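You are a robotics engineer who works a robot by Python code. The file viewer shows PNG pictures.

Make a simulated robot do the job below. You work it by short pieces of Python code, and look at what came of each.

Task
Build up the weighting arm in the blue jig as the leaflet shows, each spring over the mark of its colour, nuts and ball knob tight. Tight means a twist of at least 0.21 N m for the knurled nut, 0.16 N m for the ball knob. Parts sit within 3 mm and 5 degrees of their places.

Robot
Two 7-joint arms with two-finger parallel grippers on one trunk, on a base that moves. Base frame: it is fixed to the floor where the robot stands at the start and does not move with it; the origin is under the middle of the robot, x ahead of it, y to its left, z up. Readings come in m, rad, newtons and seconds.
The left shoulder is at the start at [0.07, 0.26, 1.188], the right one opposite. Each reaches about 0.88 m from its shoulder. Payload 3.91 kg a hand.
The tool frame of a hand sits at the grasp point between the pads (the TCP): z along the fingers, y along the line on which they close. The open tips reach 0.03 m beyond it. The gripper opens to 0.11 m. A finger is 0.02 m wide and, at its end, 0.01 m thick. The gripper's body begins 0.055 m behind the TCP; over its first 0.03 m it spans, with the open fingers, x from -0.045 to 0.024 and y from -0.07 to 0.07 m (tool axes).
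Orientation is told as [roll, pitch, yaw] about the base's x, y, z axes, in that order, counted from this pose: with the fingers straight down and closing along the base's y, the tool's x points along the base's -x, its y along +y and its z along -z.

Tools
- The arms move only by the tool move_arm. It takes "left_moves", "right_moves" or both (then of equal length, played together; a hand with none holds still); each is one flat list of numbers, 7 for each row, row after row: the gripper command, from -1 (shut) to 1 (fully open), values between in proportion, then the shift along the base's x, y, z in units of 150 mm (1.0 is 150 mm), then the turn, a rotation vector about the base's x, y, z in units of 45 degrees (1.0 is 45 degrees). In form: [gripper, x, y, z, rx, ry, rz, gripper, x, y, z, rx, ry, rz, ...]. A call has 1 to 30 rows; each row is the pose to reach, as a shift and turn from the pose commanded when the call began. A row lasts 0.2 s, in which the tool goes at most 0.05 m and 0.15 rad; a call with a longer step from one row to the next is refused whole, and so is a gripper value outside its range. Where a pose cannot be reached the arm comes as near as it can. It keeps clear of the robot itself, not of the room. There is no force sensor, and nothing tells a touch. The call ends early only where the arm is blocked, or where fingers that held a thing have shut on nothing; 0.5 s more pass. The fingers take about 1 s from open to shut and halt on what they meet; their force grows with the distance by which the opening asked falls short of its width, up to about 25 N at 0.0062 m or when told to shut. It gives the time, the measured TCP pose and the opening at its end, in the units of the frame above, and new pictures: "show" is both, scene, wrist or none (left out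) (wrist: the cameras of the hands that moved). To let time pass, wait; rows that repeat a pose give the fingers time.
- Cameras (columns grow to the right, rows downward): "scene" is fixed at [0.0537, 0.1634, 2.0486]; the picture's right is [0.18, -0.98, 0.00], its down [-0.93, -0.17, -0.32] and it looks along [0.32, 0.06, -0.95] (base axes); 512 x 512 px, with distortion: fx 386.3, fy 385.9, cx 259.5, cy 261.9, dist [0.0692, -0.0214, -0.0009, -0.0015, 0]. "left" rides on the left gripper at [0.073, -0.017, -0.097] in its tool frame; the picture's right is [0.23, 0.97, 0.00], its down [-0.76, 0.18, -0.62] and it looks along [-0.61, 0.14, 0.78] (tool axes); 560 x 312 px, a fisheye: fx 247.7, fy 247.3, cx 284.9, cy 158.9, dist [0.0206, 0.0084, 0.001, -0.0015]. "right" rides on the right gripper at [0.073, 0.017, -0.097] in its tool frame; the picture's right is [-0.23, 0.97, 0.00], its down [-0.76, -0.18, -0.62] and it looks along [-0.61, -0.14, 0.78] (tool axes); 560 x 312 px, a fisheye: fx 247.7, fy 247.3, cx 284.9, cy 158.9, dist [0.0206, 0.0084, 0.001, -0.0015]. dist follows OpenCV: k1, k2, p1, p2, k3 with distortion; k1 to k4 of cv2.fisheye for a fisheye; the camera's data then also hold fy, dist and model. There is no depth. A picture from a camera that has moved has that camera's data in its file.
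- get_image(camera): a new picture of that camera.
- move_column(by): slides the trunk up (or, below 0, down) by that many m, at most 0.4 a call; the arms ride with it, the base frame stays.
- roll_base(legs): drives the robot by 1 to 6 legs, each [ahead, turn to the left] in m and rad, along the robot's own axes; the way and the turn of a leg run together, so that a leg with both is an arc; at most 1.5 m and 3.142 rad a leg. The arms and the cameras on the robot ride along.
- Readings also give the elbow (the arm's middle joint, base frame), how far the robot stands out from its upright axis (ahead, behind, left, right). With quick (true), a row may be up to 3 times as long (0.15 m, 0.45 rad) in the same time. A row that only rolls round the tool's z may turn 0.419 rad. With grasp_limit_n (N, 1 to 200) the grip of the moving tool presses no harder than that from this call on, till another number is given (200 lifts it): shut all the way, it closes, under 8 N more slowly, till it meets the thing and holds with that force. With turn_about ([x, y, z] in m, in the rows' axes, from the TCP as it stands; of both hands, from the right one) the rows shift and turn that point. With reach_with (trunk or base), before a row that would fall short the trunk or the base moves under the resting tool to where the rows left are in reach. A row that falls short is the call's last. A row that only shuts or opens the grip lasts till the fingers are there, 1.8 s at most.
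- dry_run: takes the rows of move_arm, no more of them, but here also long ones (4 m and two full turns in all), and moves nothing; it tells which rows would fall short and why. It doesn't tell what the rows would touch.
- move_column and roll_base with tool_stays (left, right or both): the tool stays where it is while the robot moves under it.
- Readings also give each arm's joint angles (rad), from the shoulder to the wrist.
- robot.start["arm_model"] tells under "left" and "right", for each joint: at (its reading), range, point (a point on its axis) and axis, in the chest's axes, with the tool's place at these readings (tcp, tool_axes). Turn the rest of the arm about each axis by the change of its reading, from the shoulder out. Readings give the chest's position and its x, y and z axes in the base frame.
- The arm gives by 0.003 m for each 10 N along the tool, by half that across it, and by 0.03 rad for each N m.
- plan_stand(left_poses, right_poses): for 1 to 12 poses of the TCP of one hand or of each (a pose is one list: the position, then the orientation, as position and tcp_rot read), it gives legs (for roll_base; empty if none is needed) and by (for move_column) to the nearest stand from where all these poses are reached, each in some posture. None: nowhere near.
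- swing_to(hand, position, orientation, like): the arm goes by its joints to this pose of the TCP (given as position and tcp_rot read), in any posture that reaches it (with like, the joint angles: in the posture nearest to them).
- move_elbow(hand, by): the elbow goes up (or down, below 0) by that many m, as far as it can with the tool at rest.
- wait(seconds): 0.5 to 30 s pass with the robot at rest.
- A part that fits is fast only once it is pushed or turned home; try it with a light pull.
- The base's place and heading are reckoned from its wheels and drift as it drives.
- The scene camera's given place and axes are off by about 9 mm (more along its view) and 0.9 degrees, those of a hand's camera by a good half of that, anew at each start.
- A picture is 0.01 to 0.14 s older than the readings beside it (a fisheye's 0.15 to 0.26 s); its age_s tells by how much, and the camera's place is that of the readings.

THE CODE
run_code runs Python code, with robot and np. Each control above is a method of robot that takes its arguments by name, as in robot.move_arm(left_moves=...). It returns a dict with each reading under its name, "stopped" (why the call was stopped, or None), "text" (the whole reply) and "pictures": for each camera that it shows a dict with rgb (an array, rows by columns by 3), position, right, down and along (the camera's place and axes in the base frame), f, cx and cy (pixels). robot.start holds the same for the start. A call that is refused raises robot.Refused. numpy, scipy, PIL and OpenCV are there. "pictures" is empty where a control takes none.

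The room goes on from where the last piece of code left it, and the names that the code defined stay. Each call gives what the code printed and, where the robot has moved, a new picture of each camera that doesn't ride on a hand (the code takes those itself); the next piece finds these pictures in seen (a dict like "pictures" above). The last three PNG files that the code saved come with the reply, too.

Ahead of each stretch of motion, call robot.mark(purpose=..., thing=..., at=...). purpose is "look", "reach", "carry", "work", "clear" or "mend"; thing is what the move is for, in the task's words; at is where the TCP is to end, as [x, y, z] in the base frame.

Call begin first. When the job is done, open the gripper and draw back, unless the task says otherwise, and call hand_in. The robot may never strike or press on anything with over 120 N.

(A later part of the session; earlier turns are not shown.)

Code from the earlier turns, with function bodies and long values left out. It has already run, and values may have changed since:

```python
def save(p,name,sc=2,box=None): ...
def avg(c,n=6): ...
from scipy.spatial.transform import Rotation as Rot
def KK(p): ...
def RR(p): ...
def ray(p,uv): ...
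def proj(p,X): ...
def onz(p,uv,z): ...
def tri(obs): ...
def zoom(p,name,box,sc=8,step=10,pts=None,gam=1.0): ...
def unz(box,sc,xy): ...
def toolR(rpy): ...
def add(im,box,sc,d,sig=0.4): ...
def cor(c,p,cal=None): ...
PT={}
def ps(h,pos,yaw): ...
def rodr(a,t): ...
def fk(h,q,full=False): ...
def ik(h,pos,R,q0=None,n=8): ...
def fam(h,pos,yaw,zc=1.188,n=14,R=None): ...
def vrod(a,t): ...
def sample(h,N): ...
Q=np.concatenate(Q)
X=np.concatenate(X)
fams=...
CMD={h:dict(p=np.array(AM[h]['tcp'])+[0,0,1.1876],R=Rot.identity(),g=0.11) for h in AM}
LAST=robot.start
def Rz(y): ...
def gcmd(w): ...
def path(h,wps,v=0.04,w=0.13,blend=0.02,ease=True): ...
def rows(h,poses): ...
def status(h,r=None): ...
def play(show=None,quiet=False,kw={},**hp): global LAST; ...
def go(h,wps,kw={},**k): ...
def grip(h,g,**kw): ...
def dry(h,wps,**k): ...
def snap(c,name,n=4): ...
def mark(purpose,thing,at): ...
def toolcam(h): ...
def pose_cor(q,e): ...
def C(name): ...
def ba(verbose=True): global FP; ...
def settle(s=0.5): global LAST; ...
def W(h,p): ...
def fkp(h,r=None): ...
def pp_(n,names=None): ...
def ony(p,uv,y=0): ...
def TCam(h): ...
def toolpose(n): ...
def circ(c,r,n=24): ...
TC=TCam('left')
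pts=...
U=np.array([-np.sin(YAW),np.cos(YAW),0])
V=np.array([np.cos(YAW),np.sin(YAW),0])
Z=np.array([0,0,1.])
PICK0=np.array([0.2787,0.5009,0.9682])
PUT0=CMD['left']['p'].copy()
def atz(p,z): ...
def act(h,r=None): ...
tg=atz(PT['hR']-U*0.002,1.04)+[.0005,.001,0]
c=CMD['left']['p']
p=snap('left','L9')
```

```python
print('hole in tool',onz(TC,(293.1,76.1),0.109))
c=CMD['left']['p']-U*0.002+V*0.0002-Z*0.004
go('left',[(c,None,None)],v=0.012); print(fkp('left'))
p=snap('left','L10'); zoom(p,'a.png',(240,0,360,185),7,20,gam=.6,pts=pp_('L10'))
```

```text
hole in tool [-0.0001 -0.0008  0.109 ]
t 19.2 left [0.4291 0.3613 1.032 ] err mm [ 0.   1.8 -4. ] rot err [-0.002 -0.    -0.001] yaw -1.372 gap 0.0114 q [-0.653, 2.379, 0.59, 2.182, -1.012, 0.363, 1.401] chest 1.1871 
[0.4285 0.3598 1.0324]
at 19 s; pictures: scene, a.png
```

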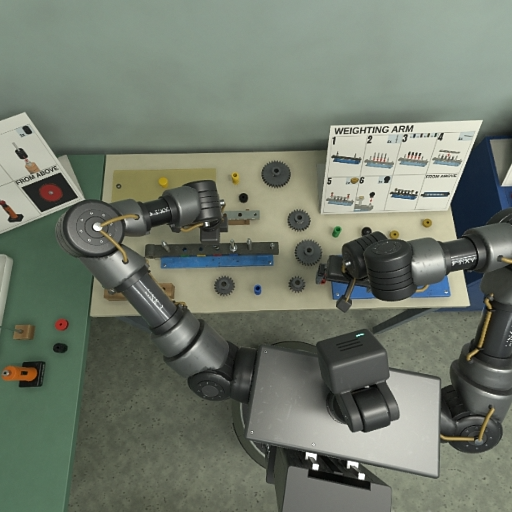

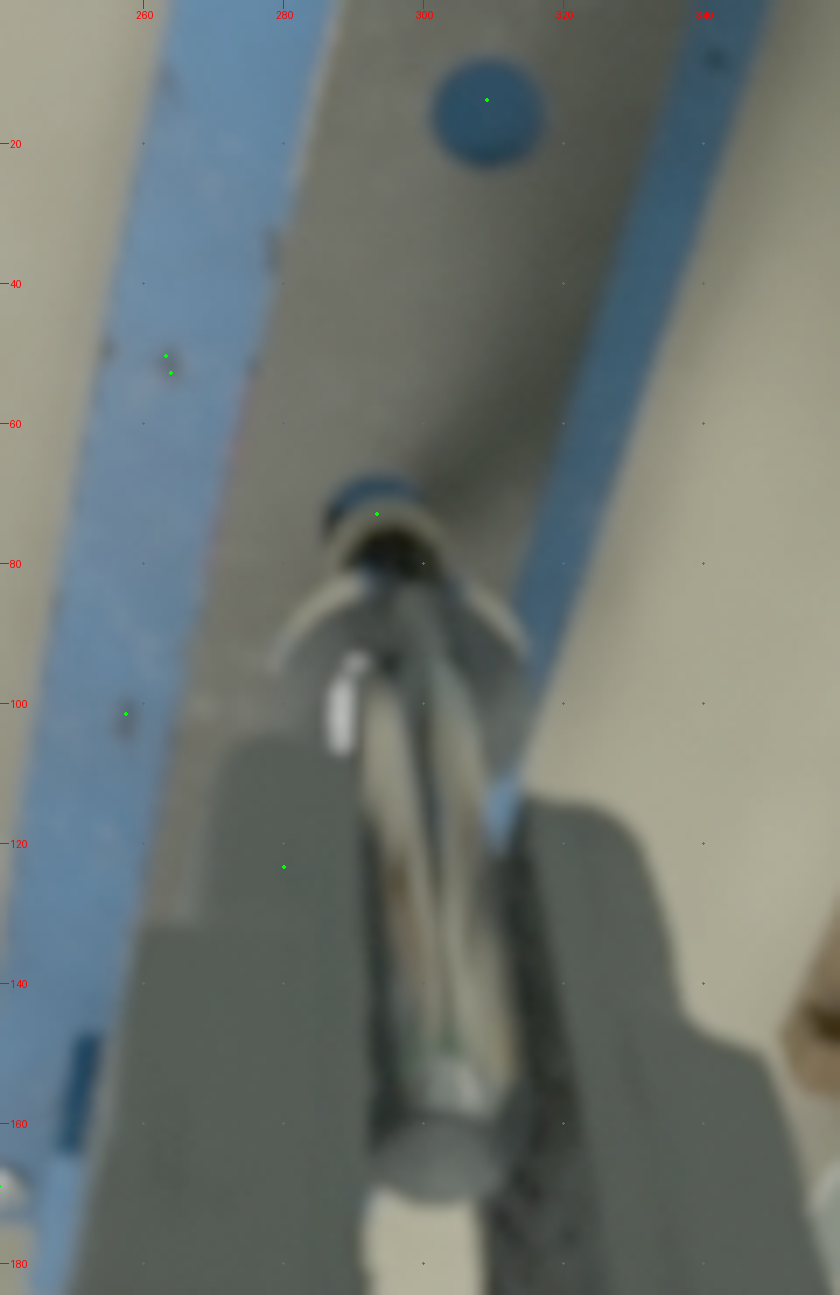

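```python
print('hole in tool',onz(TC,(293.6,74.1),0.107))
c=CMD['left']['p']-V*0.0008
go('left',[(c-Z*0.004,None,None),(atz(c,0.9865),None,None)],v=0.012,blend=0.002); print(fkp('left'))
p=snap('left','L11'); zoom(p,'a.png',(240,0,360,185),5,20,gam=.6,pts=pp_('L11'))
```

```text
hole in tool [ 0.0023 -0.0011  0.107 ]
t 20.7 left [0.4294 0.3593 0.9863] err mm [ 1.1 -0.  -0.2] rot err [ 0.003 -0.    -0.003] yaw -1.374 gap 0.0114 q [-0.77, 2.381, 0.569, 2.19, -0.955, 0.239, 1.417] chest 1.1872 
[0.4283 0.3594 0.9857]
at 21 s; pictures: scene, a.png
```

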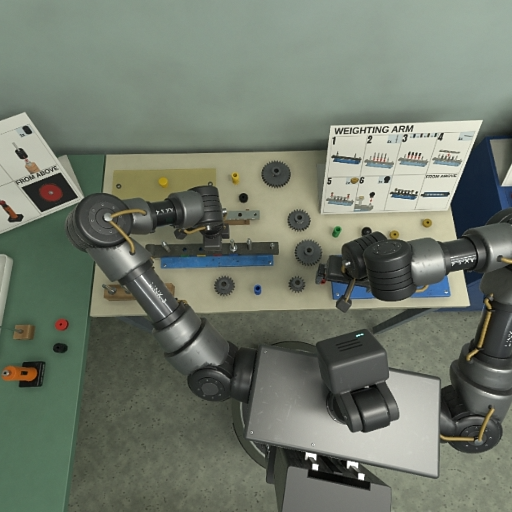

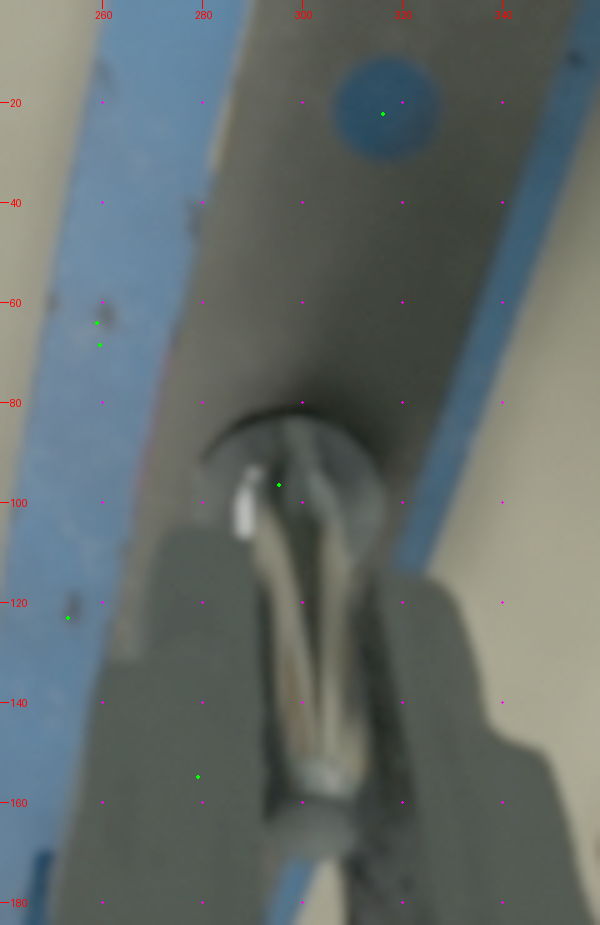

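```python
def path(h,wps,v=0.04,w=0.13,blend=0.02,ease=True,tail=(0.65,0.35,0.15,0.03)):
    c=CMD[h]; Ps=[c['p']]; Rs=[c['R']]; Gs=[c['g']]
    for p,R,g in wps:
        Ps.append(np.array(p,float) if p is not None else Ps[-1]); Rs.append(R if R is not None else Rs[-1]); Gs.append(g if g is not None else Gs[-1])
    Ps=np.array(Ps); d=[max(np.linalg.norm(Ps[i+1]-Ps[i])/v,(Rs[i+1]*Rs[i].inv()).magnitude()/w,1e-3) for i in range(len(wps))]
    s=np.r_[0,np.cumsum(d)]; Ltot=s[-1]
    head=[0.5] if ease else []; tail=list(tail) if ease else []
    n=max(0,int(np.ceil(Ltot-sum(head)-sum(tail)-1e-6))); wt=np.array(head+[1.]*n+tail)
    u=np.minimum(np.cumsum(wt)/wt.sum(),1)*Ltot; out=[]
    for x in u:
        b=min(blend/v,x,Ltot-x); xs=x+np.linspace(-b,b,21)
        p=np.array([np.interp(xs,s,Ps[:,k]).mean() for k in range(3)])
        i=min(np.searchsorted(s,x,side='right')-1,len(d)-1); f=min((x-s[i])/d[i],1)
        R=Rot.from_rotvec((Rs[i+1]*Rs[i].inv()).as_rotvec()*f)*Rs[i]
        out.append((p,R,np.interp(x,s,Gs)))
    return out
c=CMD['left']['p'].copy()
mark('clear','second plunger',atz(c,1.05))
grip('left',0.036)
tg=PICK0+U*0.10+[-.0003,0,0]
mark('reach','third plunger',tg)
go('left',[(atz(c,1.052),None,None),(atz(tg,1.04),None,None),(tg,None,None)],v=0.045,blend=0.015)
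grip('left',0.0); print(act('left'))
p=snap('left','L12'); zoom(p,'b.png',(240,0,380,185),7,20,gam=.6,pts=proj(TC,pts[:48]))
```

```text
t 21.5 left [0.4287 0.3596 0.9863] err mm [ 0.4  0.3 -0.2] rot err [ 0.001 -0.001 -0.003] yaw -1.374 gap 0.0363 q [-0.77, 2.381, 0.569, 2.189, -0.955, 0.241, 1.414] chest 1.1872 
t 24.5 left [0.2591 0.6025 0.9674] err mm [ 0.5  3.6 -0.8] rot err [ 0.001 -0.001 -0.003] yaw -1.374 gap 0.0363 q [0.382, 2.002, -0.703, 2.112, -1.124, 0.199, 0.555] chest 1.1869 
t 25.3 left [0.2581 0.5993 0.9664] err mm [-0.5  0.4 -1.8] rot err [-0.002  0.006 -0.003] yaw -1.374 gap 0.0112 q [0.379, 2.002, -0.703, 2.112, -1.127, 0.201, 0.555] chest 1.1868 
[0.2575 0.6    0.9668]
at 25 s; pictures: scene, b.png
```

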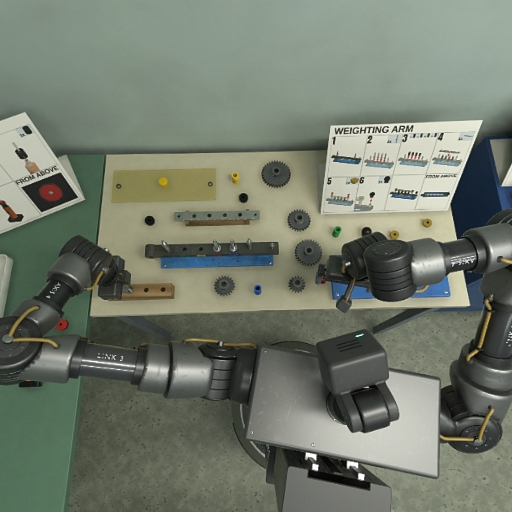

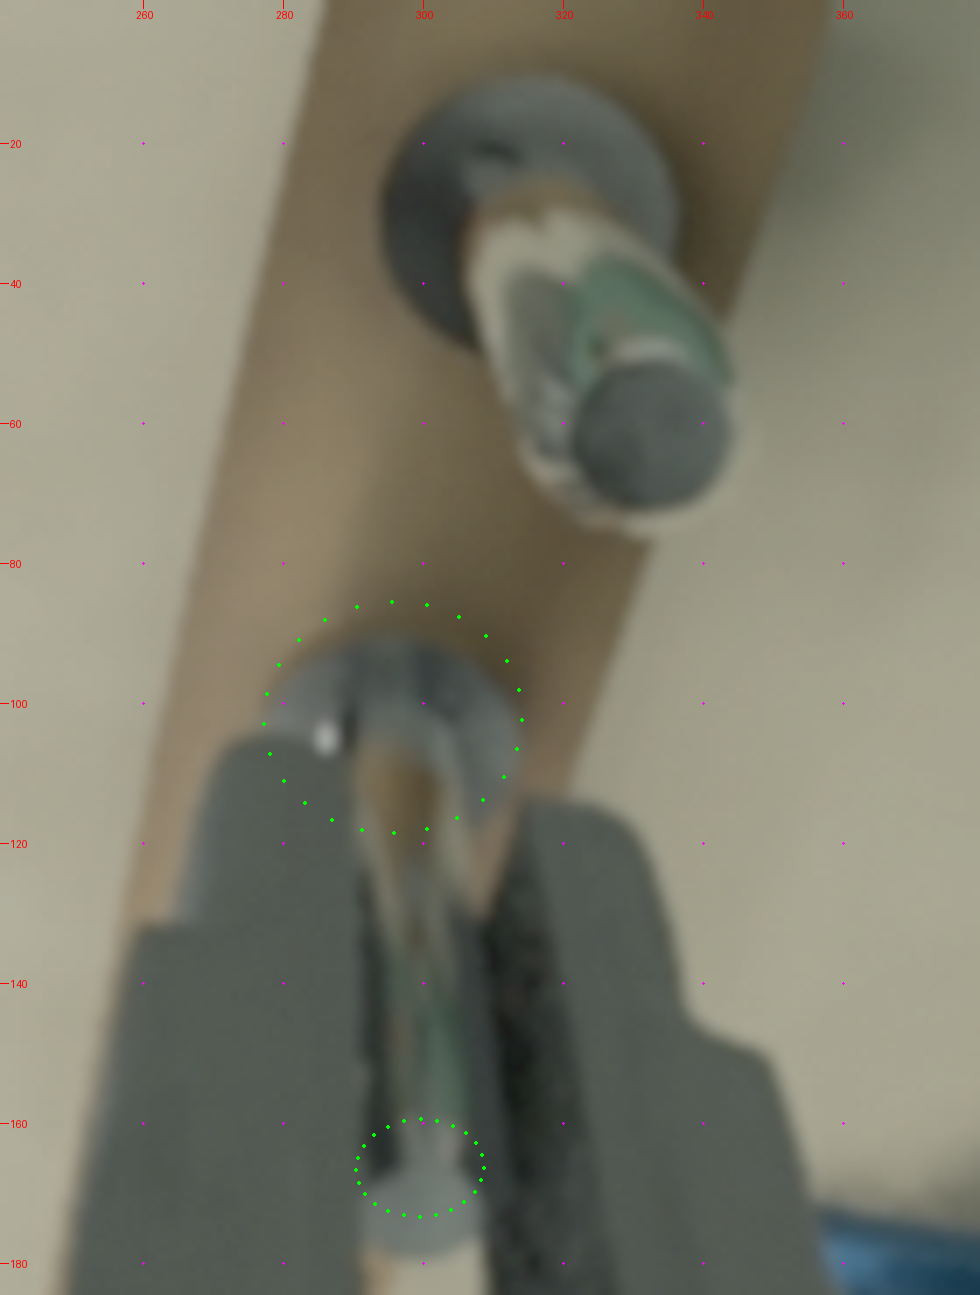

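```python
za=act('left')[2]
ih=onz(TC,unz((240,0),7,(392,750)),za-0.909); print('in hand',ih,onz(TC,unz((240,0),7,(420,1211)),za-0.973),'next',onz(TC,unz((240,0),7,(530,218)),za-0.909))
tg=atz(PT['hY']-U*ih[0],1.04)
mark('carry','third plunger',atz(tg,0.986))
c=CMD['left']['p']
go('left',[(atz(c,1.06),None,None),(atz(tg,1.06)-V*0.06,None,None),(atz(tg,1.052),None,None),(tg,None,None)],v=0.045,blend=0.015)
print(act('left'))
p=snap('left','L13'); zoom(p,'a.png',(240,0,360,185),7,20,gam=.6,pts=pp_('L13'))
```

```text
in hand [-0.0028  0.0004  0.0578] [-0.0028  0.0006 -0.0062] next [ 0.0478 -0.0009  0.0578]
t 28.0 left [0.4171 0.4128 1.0394] err mm [ 0.1 -1.3 -0.6] rot err [-0.     0.002 -0.001] yaw -1.372 gap 0.0111 q [-0.51, 2.339, 0.374, 2.154, -0.972, 0.393, 1.244] chest 1.1879 
[0.417  0.4129 1.0395]
at 28 s; pictures: scene, a.png
```

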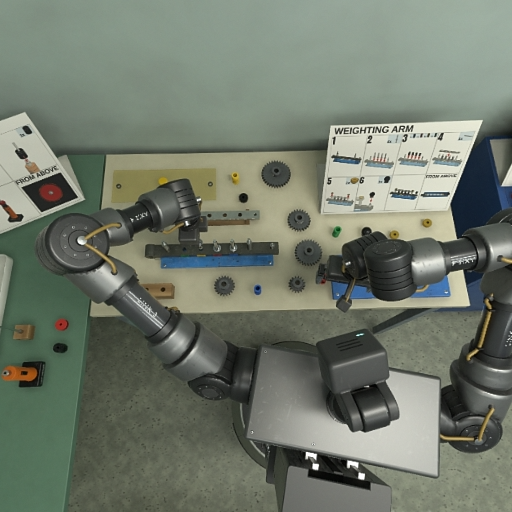

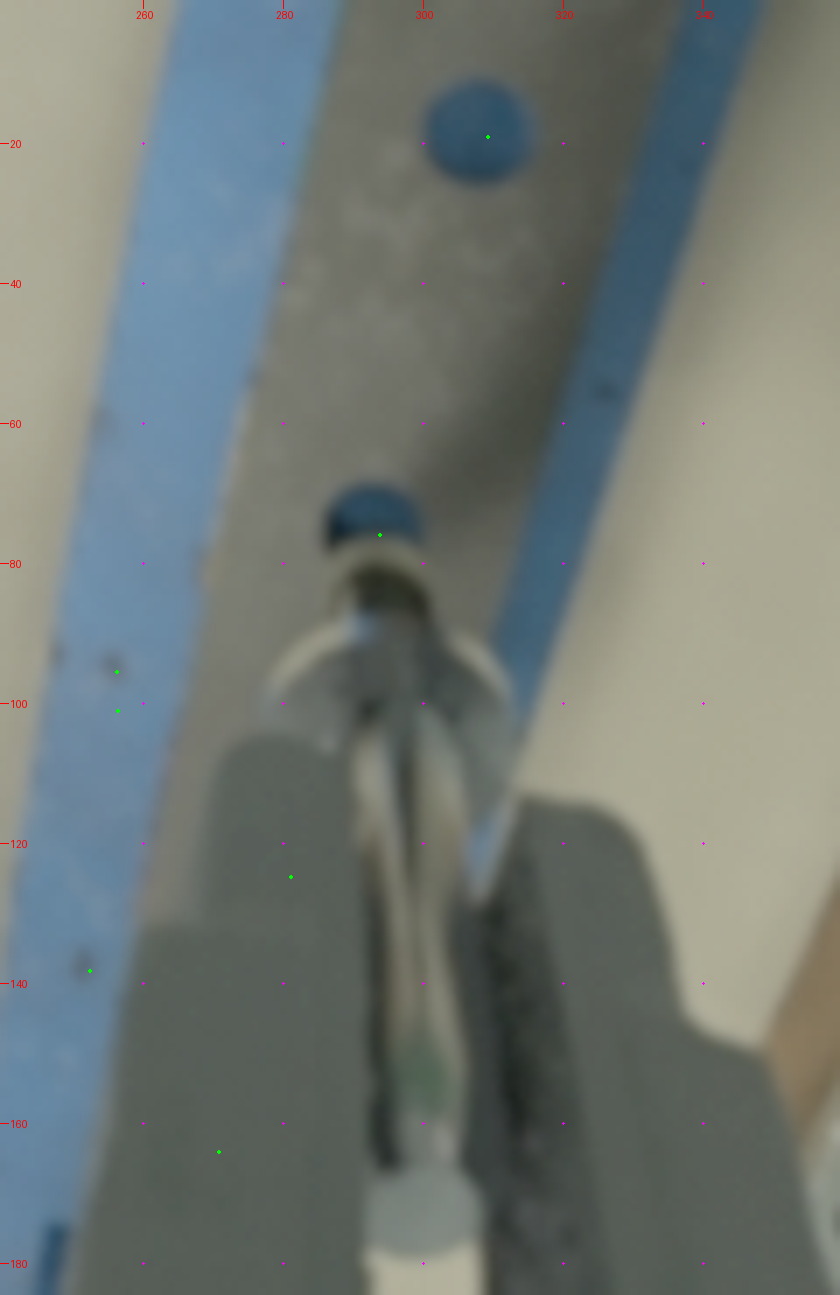

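```python
hh=onz(TC,unz((240,0),7,(373,530)),1.0395-.925); print(hh)
c=CMD['left']['p']+U*((hh[0]-ih[0])-0.0009)+V*(hh[1]-0.0002)
go('left',[(c-Z*0.006,None,None),(atz(c,0.9855),None,None)],v=0.016,blend=0.002,tail=(.6,.25)); print(act('left'))
p=snap('left','L14'); zoom(p,'a.png',(240,0,360,185),5,20,gam=.6,pts=pp_('L14'))
```

```text
[-0.0013 -0.0007  0.1145]
t 29.6 left [0.4168 0.4132 0.9855] err mm [ 0.9 -1.4 -0. ] rot err [ 0.003 -0.003 -0.001] yaw -1.372 gap 0.0111 q [-0.642, 2.316, 0.36, 2.162, -0.908, 0.255, 1.253] chest 1.1876 
[0.4166 0.4134 0.9864]
at 30 s; pictures: scene, a.png
```

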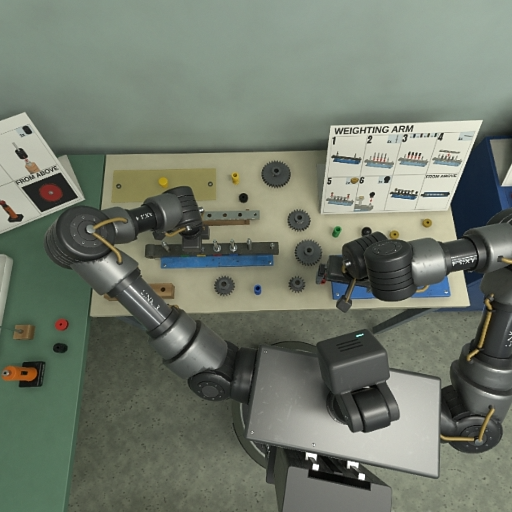

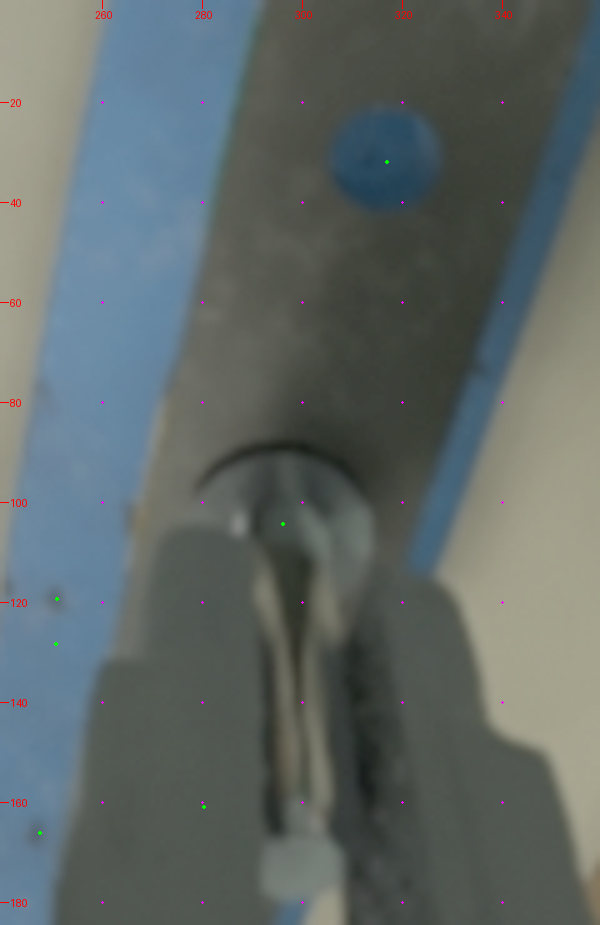

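```python
c=CMD['left']['p'].copy()
mark('clear','third plunger',atz(c,1.05))
grip('left',0.036)
tg=np.array([0.2478,0.6462,0.9682])
mark('reach','fourth plunger',tg)
go('left',[(atz(c,1.055),None,None),(atz(tg,1.04),None,None),(tg,None,None)],v=0.045,blend=0.015)
grip('left',0.0); print(act('left'))
p=snap('left','L15'); zoom(p,'b.png',(240,0,380,185),7,20,gam=.6,pts=proj(TC,pts[:48]))
```

```text
t 30.4 left [0.4162 0.4151 0.985 ] err mm [ 0.3  0.5 -0.5] rot err [ 0.002 -0.001 -0.001] yaw -1.372 gap 0.036 q [-0.646, 2.316, 0.36, 2.164, -0.908, 0.251, 1.253] chest 1.1872 
t 33.5 left [0.249  0.6459 0.9664] err mm [ 1.2 -0.3 -1.8] rot err [ 0.002 -0.001 -0.001] yaw -1.372 gap 0.036 q [0.424, 2.018, -0.812, 1.967, -1.1, 0.244, 0.386] chest 1.1876 
t 34.2 left [0.249  0.6462 0.9661] err mm [ 1.2 -0.  -2.1] rot err [ 0.002 -0.001 -0.001] yaw -1.372 gap 0.0112 q [0.424, 2.018, -0.812, 1.967, -1.1, 0.244, 0.386] chest 1.1876 
[0.248  0.6465 0.9666]
at 34 s; pictures: scene, b.png
```

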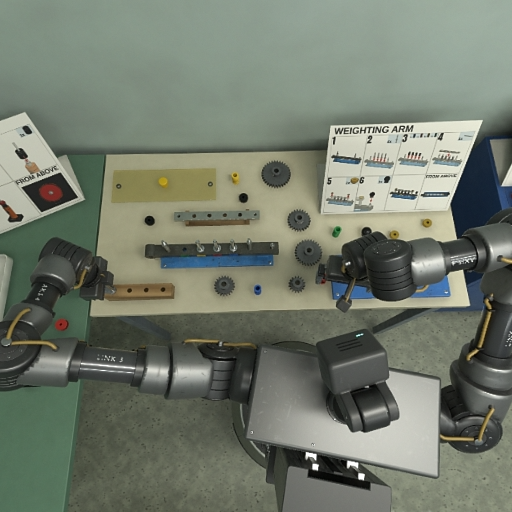

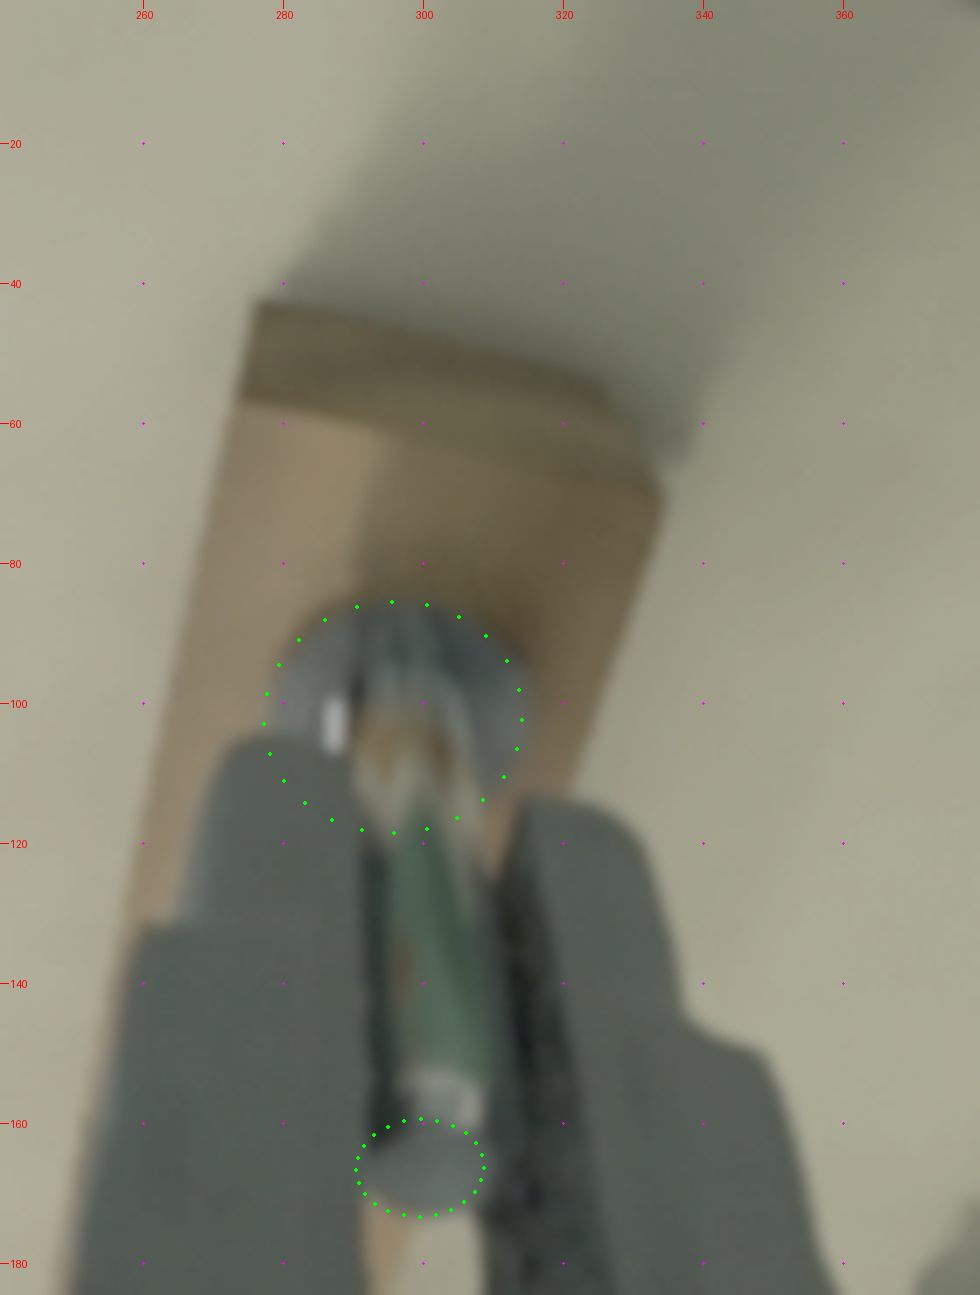

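```python
za=act('left')[2]
ih=onz(TC,unz((240,0),7,(401,715)),za-0.909); print('in hand',ih,onz(TC,unz((240,0),7,(427,1168)),za-0.973))
tg=atz(PT['hG']-U*ih[0]-V*0.0006,1.04)
mark('carry','fourth plunger',atz(tg,0.986))
c=CMD['left']['p']
go('left',[(atz(c,1.058),None,None),(atz(tg,1.058)-V*0.05,None,None),(atz(tg,1.052),None,None),(tg,None,None)],v=0.045,blend=0.015)
print(act('left'))
p=snap('left','L16'); zoom(p,'a.png',(240,0,360,185),7,20,gam=.6,pts=pp_('L16'))
```

```text
in hand [0.0009 0.0003 0.0576] [ 0.0008  0.     -0.0064]
t 37.2 left [0.4087 0.4597 1.0394] err mm [ 1.5  0.3 -0.6] rot err [ 0.002 -0.001 -0.001] yaw -1.372 gap 0.0112 q [-0.417, 2.3, 0.218, 2.103, -0.965, 0.408, 1.096] chest 1.1875 
[0.4086 0.4596 1.0399]
at 37 s; pictures: scene, a.png
```

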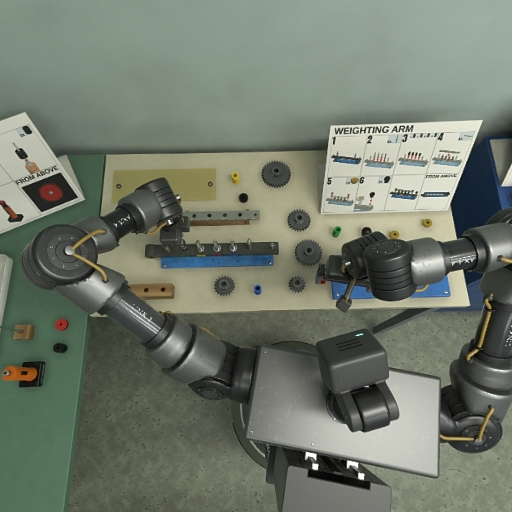

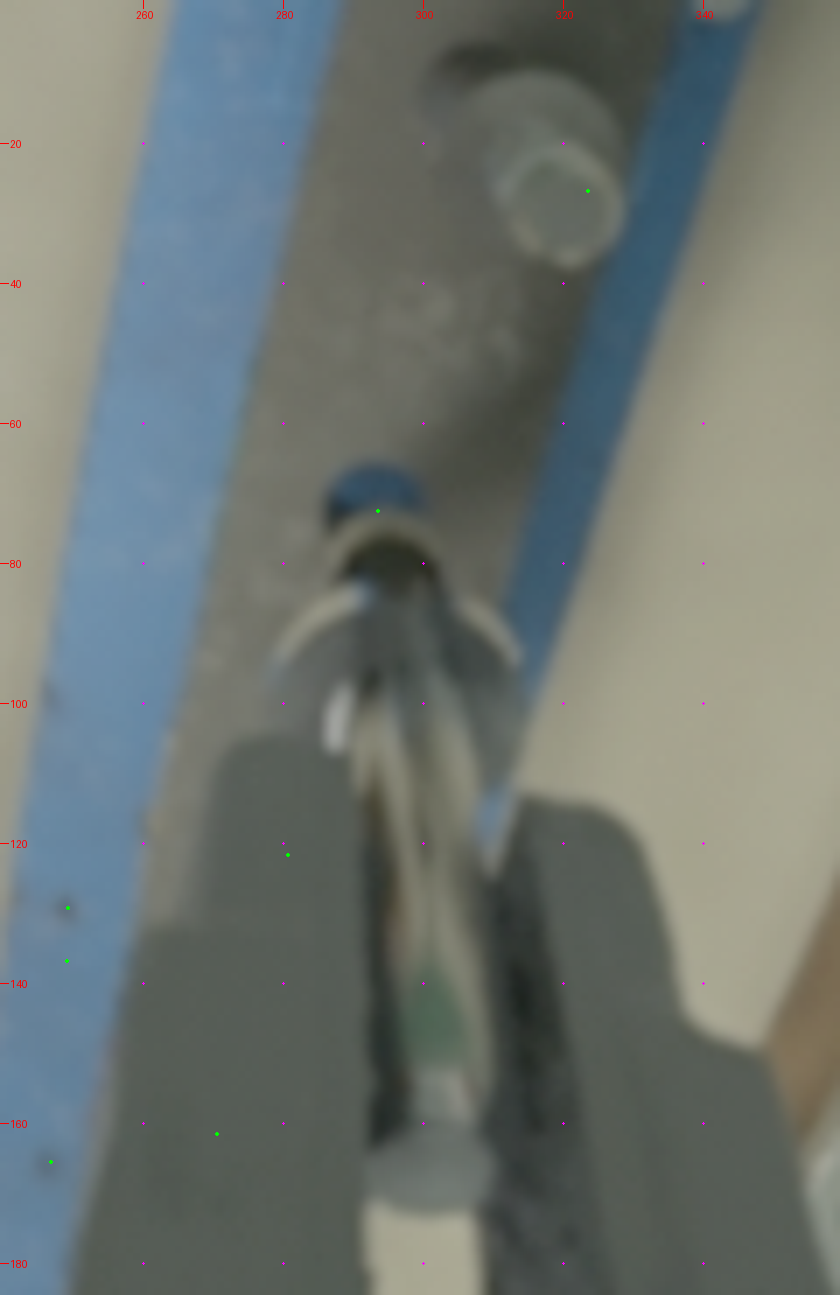

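```python
add('L16',(240,0),7,dict(hG=(376,509),sL=(566,207),s2=(65,908),s3=(48,1164)))
add('L13',(240,0),7,dict(hG=(479,132),hY=(373,530),s2=(112,667),s3=(83,966)))
add('L9',(240,0),7,dict(hY=(484,128),s2=(167,374),s3=(126,730)))
hh=onz(TC,unz((240,0),7,(376,509)),1.0399-.925); print(hh)
c=CMD['left']['p']+U*(hh[0]-ih[0])+V*(hh[1])*0.7
go('left',[(c-Z*0.006,None,None),(atz(c,0.985),None,None)],v=0.016,blend=0.002,tail=(.6,.25)); print(act('left'))
p=snap('left','L17'); zoom(p,'a.png',(240,0,360,185),5,20,gam=.6,pts=pp_('L17'))
if act('left')[2]<0.989:
    mark('clear','fourth plunger',atz(c,1.05)); grip('left',0.045)
    p=snap('left','L18'); zoom(p,'b.png',(200,0,420,240),6,20,gam=.6,pts=pp_('L18'))
```

```text
[ 0.0013 -0.001   0.1149]
t 38.6 left [0.4062 0.4584 0.9868] err mm [-0.2 -1.2  1.8] rot err [ 0.003 -0.004 -0.001] yaw -1.372 gap 0.0112 q [-0.548, 2.262, 0.215, 2.121, -0.901, 0.271, 1.112] chest 1.1876 
[0.4062 0.4589 0.9871]
t 39.4 left [0.4064 0.4588 0.9837] err mm [-0.  -0.8 -1.3] rot err [ 0.003 -0.004 -0.001] yaw -1.372 gap 0.0456 q [-0.552, 2.258, 0.215, 2.124, -0.899, 0.264, 1.114] chest 1.1874
at 39 s; pictures: scene, a.png, b.png
```

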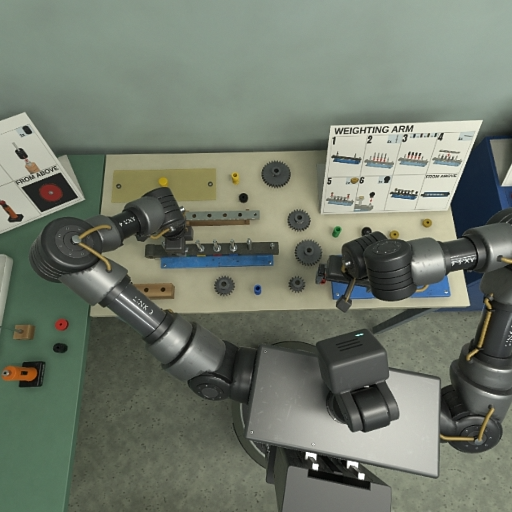

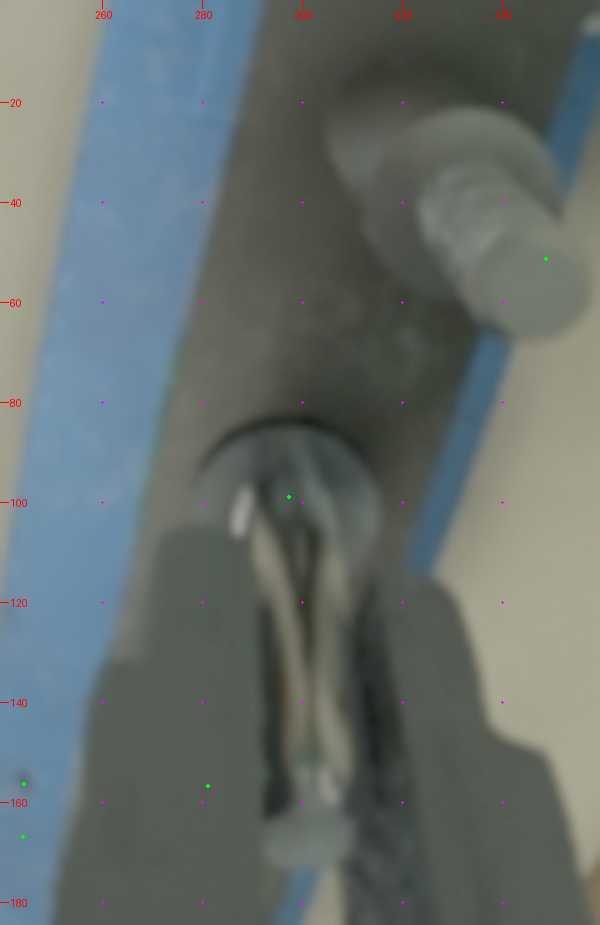

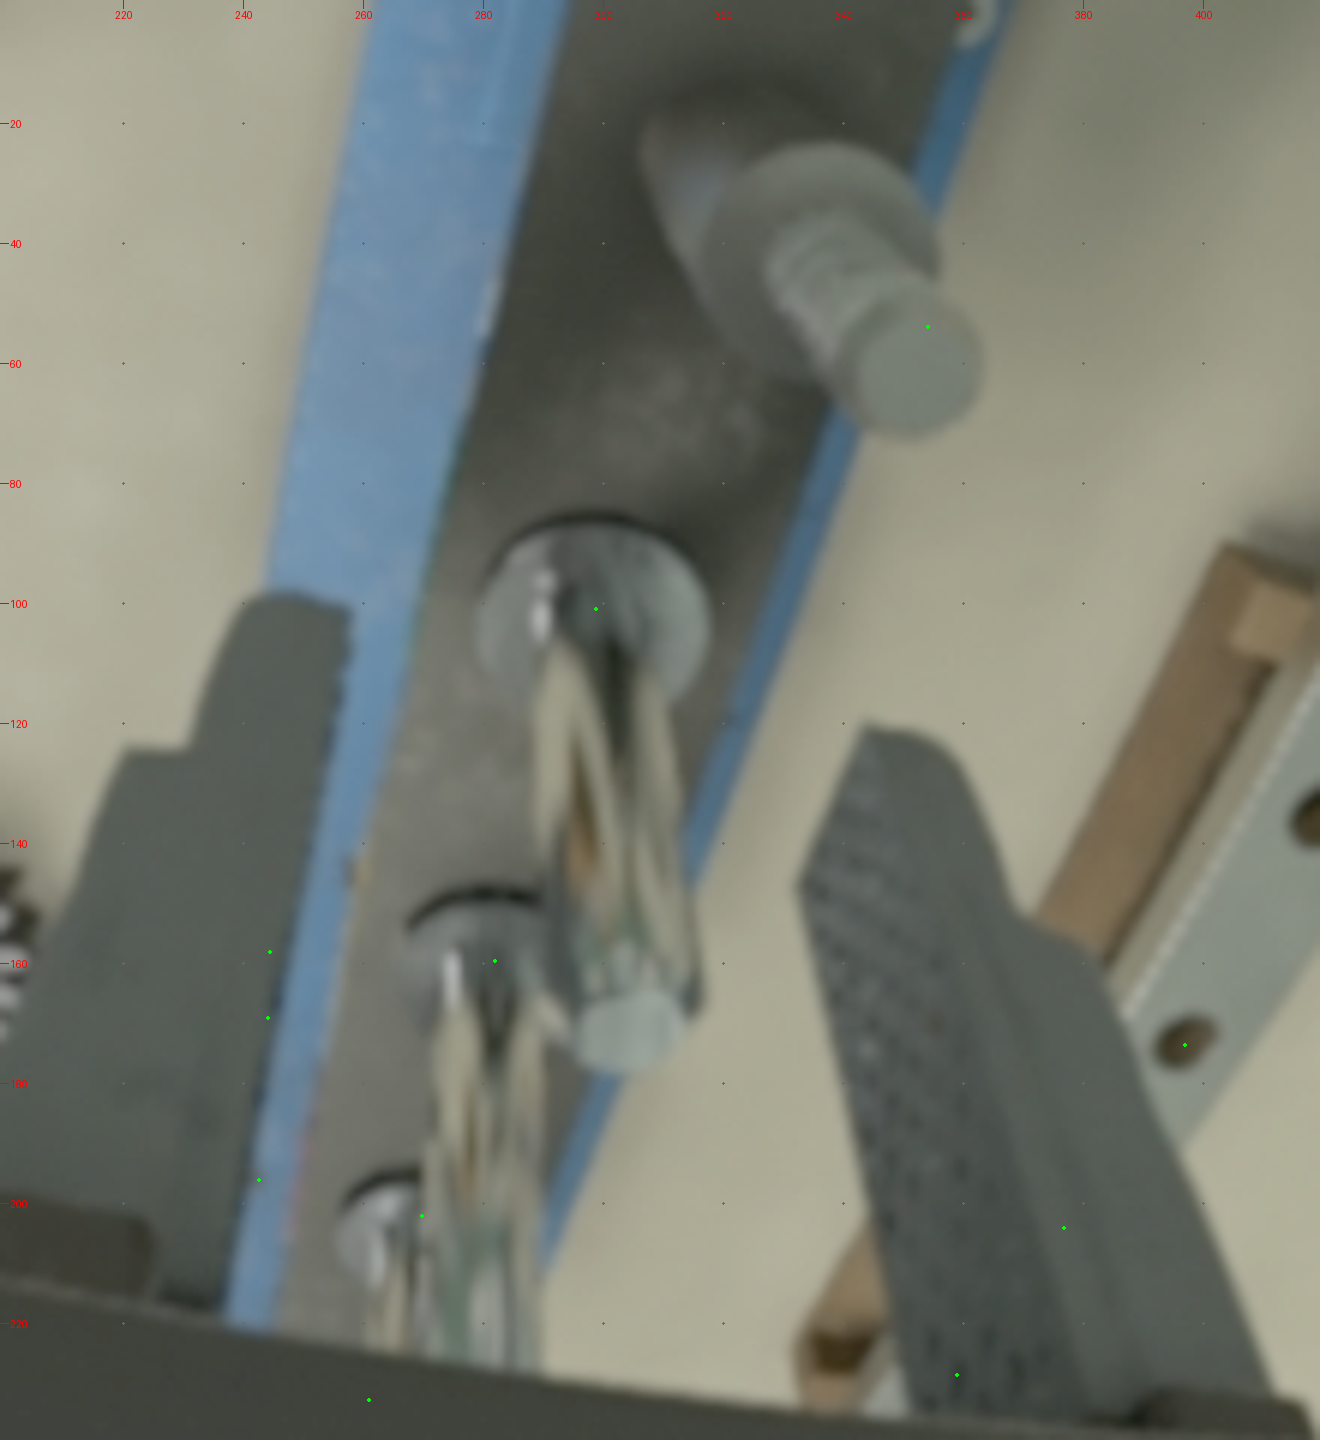

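```python
add('L18',(200,0),6,dict(sL=(911,366),shL=(820,262),b2=(1185,1042)),0.5)
add('L16',(240,0),7,dict(shL=(535,158)),0.6)
add('L3',(370,70),7,dict(shL=(665,1018)),1.0)
add('R0',(380,10),8,dict(shR=(685,813)),1.0)
ba(['hG','hY','hR','hB','sL','shL','sR','sK','blue','red','green','yellow'])
c=CMD['left']['p'].copy()
for n in ('blue','yellow','red','green'):
    print(n); dry('left',[(atz(c,1.06),None,None),(atz(PT[n],1.05),None,None),(atz(PT[n],0.908),None,None)],v=0.05,ease=False)
def cover(pos,zc,f,h='left',r=0.012):
    pos=np.array(pos)*[1,1 if h=='left' else -1,1]-[0,0,zc]
    k=fams[f]&(np.abs(X-pos).max(1)<r); return Q[k]
for n,z in [('blue',.908),('blue',1.05),('yellow',.908),('yellow',.98),('red',.908),('red',1.05),('green',.908),('hB',1.05),('hR',1.05),('hY',1.05),('hG',1.05),('b2',.9),('sL',1.03)]:
    print(n,z,{f:[len(cover(atz(PT[n],z),zc,f)) for zc in (1.14,1.188,1.24,1.29,1.34,1.39)] for f in 'AB'})
```

```text
FP [0.0094 0.001  0.0296]
scene [-0.0021  0.0007 -0.0043 -0.0217  0.004   0.0075] [0.0036 0.0038 0.0024 0.0032 0.0029 0.0019]
left [-0.0063 -0.002   0.0116 -0.0018 -0.0063 -0.0087] [0.0003 0.0007 0.0012 0.0019 0.0018 0.0016]
right [-0.0022  0.0008  0.0051 -0.0017 -0.0012 -0.003 ] [0.0004 0.0008 0.0013 0.0026 0.0023 0.0018]
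blue [0.3304 0.2188 0.9019] [0.8 0.9 1.7] S0:0.1 R0:0.1
green [ 0.5653 -0.0016  0.9018] [1.4 1.1 1.7] S0:0.3 L0:0.9 R0:0.2
hB [0.4372 0.3135 0.9248] [0.5 0.6 1.4] S0:0.1 L0:0.1 R0:0.1 L2:0.1 L4:0.1
hG [0.4072 0.4605 0.9248] [0.5 0.5 1.4] S0:0.0 L0:0.1 R0:0.2 L2:0.3 L3:0.1 L16:0.0 L13:0.2
hR [0.4273 0.3623 0.9248] [0.5 0.6 1.4] S0:0.1 L0:0.1 R0:0.1 L4:0.1
hY [0.4173 0.4116 0.9248] [0.5 0.5 1.4] S0:0.1 L0:0.1 R0:0.1 L13:0.1 L9:0.1
red [0.4003 0.0223 0.9018] [1.1 1.  1.7] L0:0.7 R0:0.2
sK [0.4611 0.1955 0.9538] [1.  1.1 2. ] S0:0.2 L0:0.2
sL [0.3972 0.5098 0.9998] [0.6 0.5 1.9] S0:0.2 L0:0.2 L16:0.2 L18:0.1
sR [0.4471 0.2648 0.9988] [0.7 0.7 1.5] S0:0.1 L0:0.1 R0:0.1
shL [0.3975 0.5098 0.974 ] [0.5 0.6 1.6] L18:0.3 L16:0.7 L3:0.0
yellow [0.7015 0.3597 0.9019] [1.4 1.  1.7] S0:0.4 L2:0.1 L0:0.3
fingers [[0.1, 0.1], [-0.1, -0.7], [-0.3, -0.7], [-0.4, 0.4], [-0.2, 0.7], [-0.1, -0.0], [0.2, -0.0], [0.1, 0.1], [0.1, 0.1], [-0.1, -0.0], [0.0, -0.2]]
cost 34.13833368530842 380
blue
left hand would fall short: row 6, 7, 8, 9, 10 (row 6: joint 2, 4 at its end (1 is at the shoulder); short by 0.009 m and 0.0 rad; the last pose is in reach with the trunk moved by 0.05 m; with reach_with the robot looks for a place from which the rows are in reach)
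yellow
left hand would fall short: row 7, 8, 9, 10, 11 (row 7: joint 2, 5 at its end (1 is at the shoulder); short by 0.047 m and 0.0 rad; another posture of the arm reaches the last pose; with reach_with the robot looks for a place from which the rows are in reach)
red
left hand would fall short: row 8, 9, 10, 11, 12, 13, 14 (row 8: joint 1, 2, 5 at its end (1 is at the shoulder); short by 0.041 m and 0.0 rad; another posture of the arm reaches the last pose; with reach_with the robot looks for a place from which the rows are in reach)
green
left hand would fall short: row 7, 8, 9, 10, 11, 12, 13, 14, 15 (row 7: joint 2, 5 at its end (1 is at the shoulder); short by 0.013 m and 0.0 rad; another posture of the arm reaches the last pose; with reach_with the robot looks for a place from which the rows are in reach)
blue 0.908 {'A': [0, 0, 0, 0, 0, 0], 'B': [0, 0, 5, 12, 7, 11]}
blue 1.05 {'A': [0, 0, 0, 0, 0, 0], 'B': [0, 0, 0, 0, 0, 6]}
yellow 0.908 {'A': [0, 0, 0, 0, 0, 0], 'B': [1, 2, 0, 0, 0, 0]}
yellow 0.98 {'A': [0, 0, 0, 0, 0, 0], 'B': [0, 1, 5, 2, 0, 0]}
red 0.908 {'A': [0, 0, 0, 0, 0, 0], 'B': [5, 13, 10, 7, 4, 3]}
red 1.05 {'A': [0, 0, 0, 0, 0, 0], 'B': [9, 10, 10, 6, 12, 9]}
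green 0.908 {'A': [0, 0, 0, 0, 0, 0], 'B': [3, 2, 2, 6, 9, 21]}
hB 1.05 {'A': [3, 8, 7, 7, 0, 0], 'B': [6, 7, 4, 11, 8, 2]}
hR 1.05 {'A': [5, 5, 5, 10, 2, 0], 'B': [2, 2, 3, 4, 5, 10]}
hY 1.05 {'A': [6, 6, 8, 8, 6, 2], 'B': [1, 3, 8, 7, 7, 5]}
hG 1.05 {'A': [7, 8, 6, 14, 6, 5], 'B': [0, 0, 1, 5, 6, 8]}
b2 0.9 {'A': [2, 1, 0, 0, 0, 0], 'B': [2, 1, 7, 9, 7, 11]}
sL 1.03 {'A': [10, 7, 11, 20, 6, 8], 'B': [0, 0, 1, 4, 6, 17]}
at 39 s; pictures: scene
```

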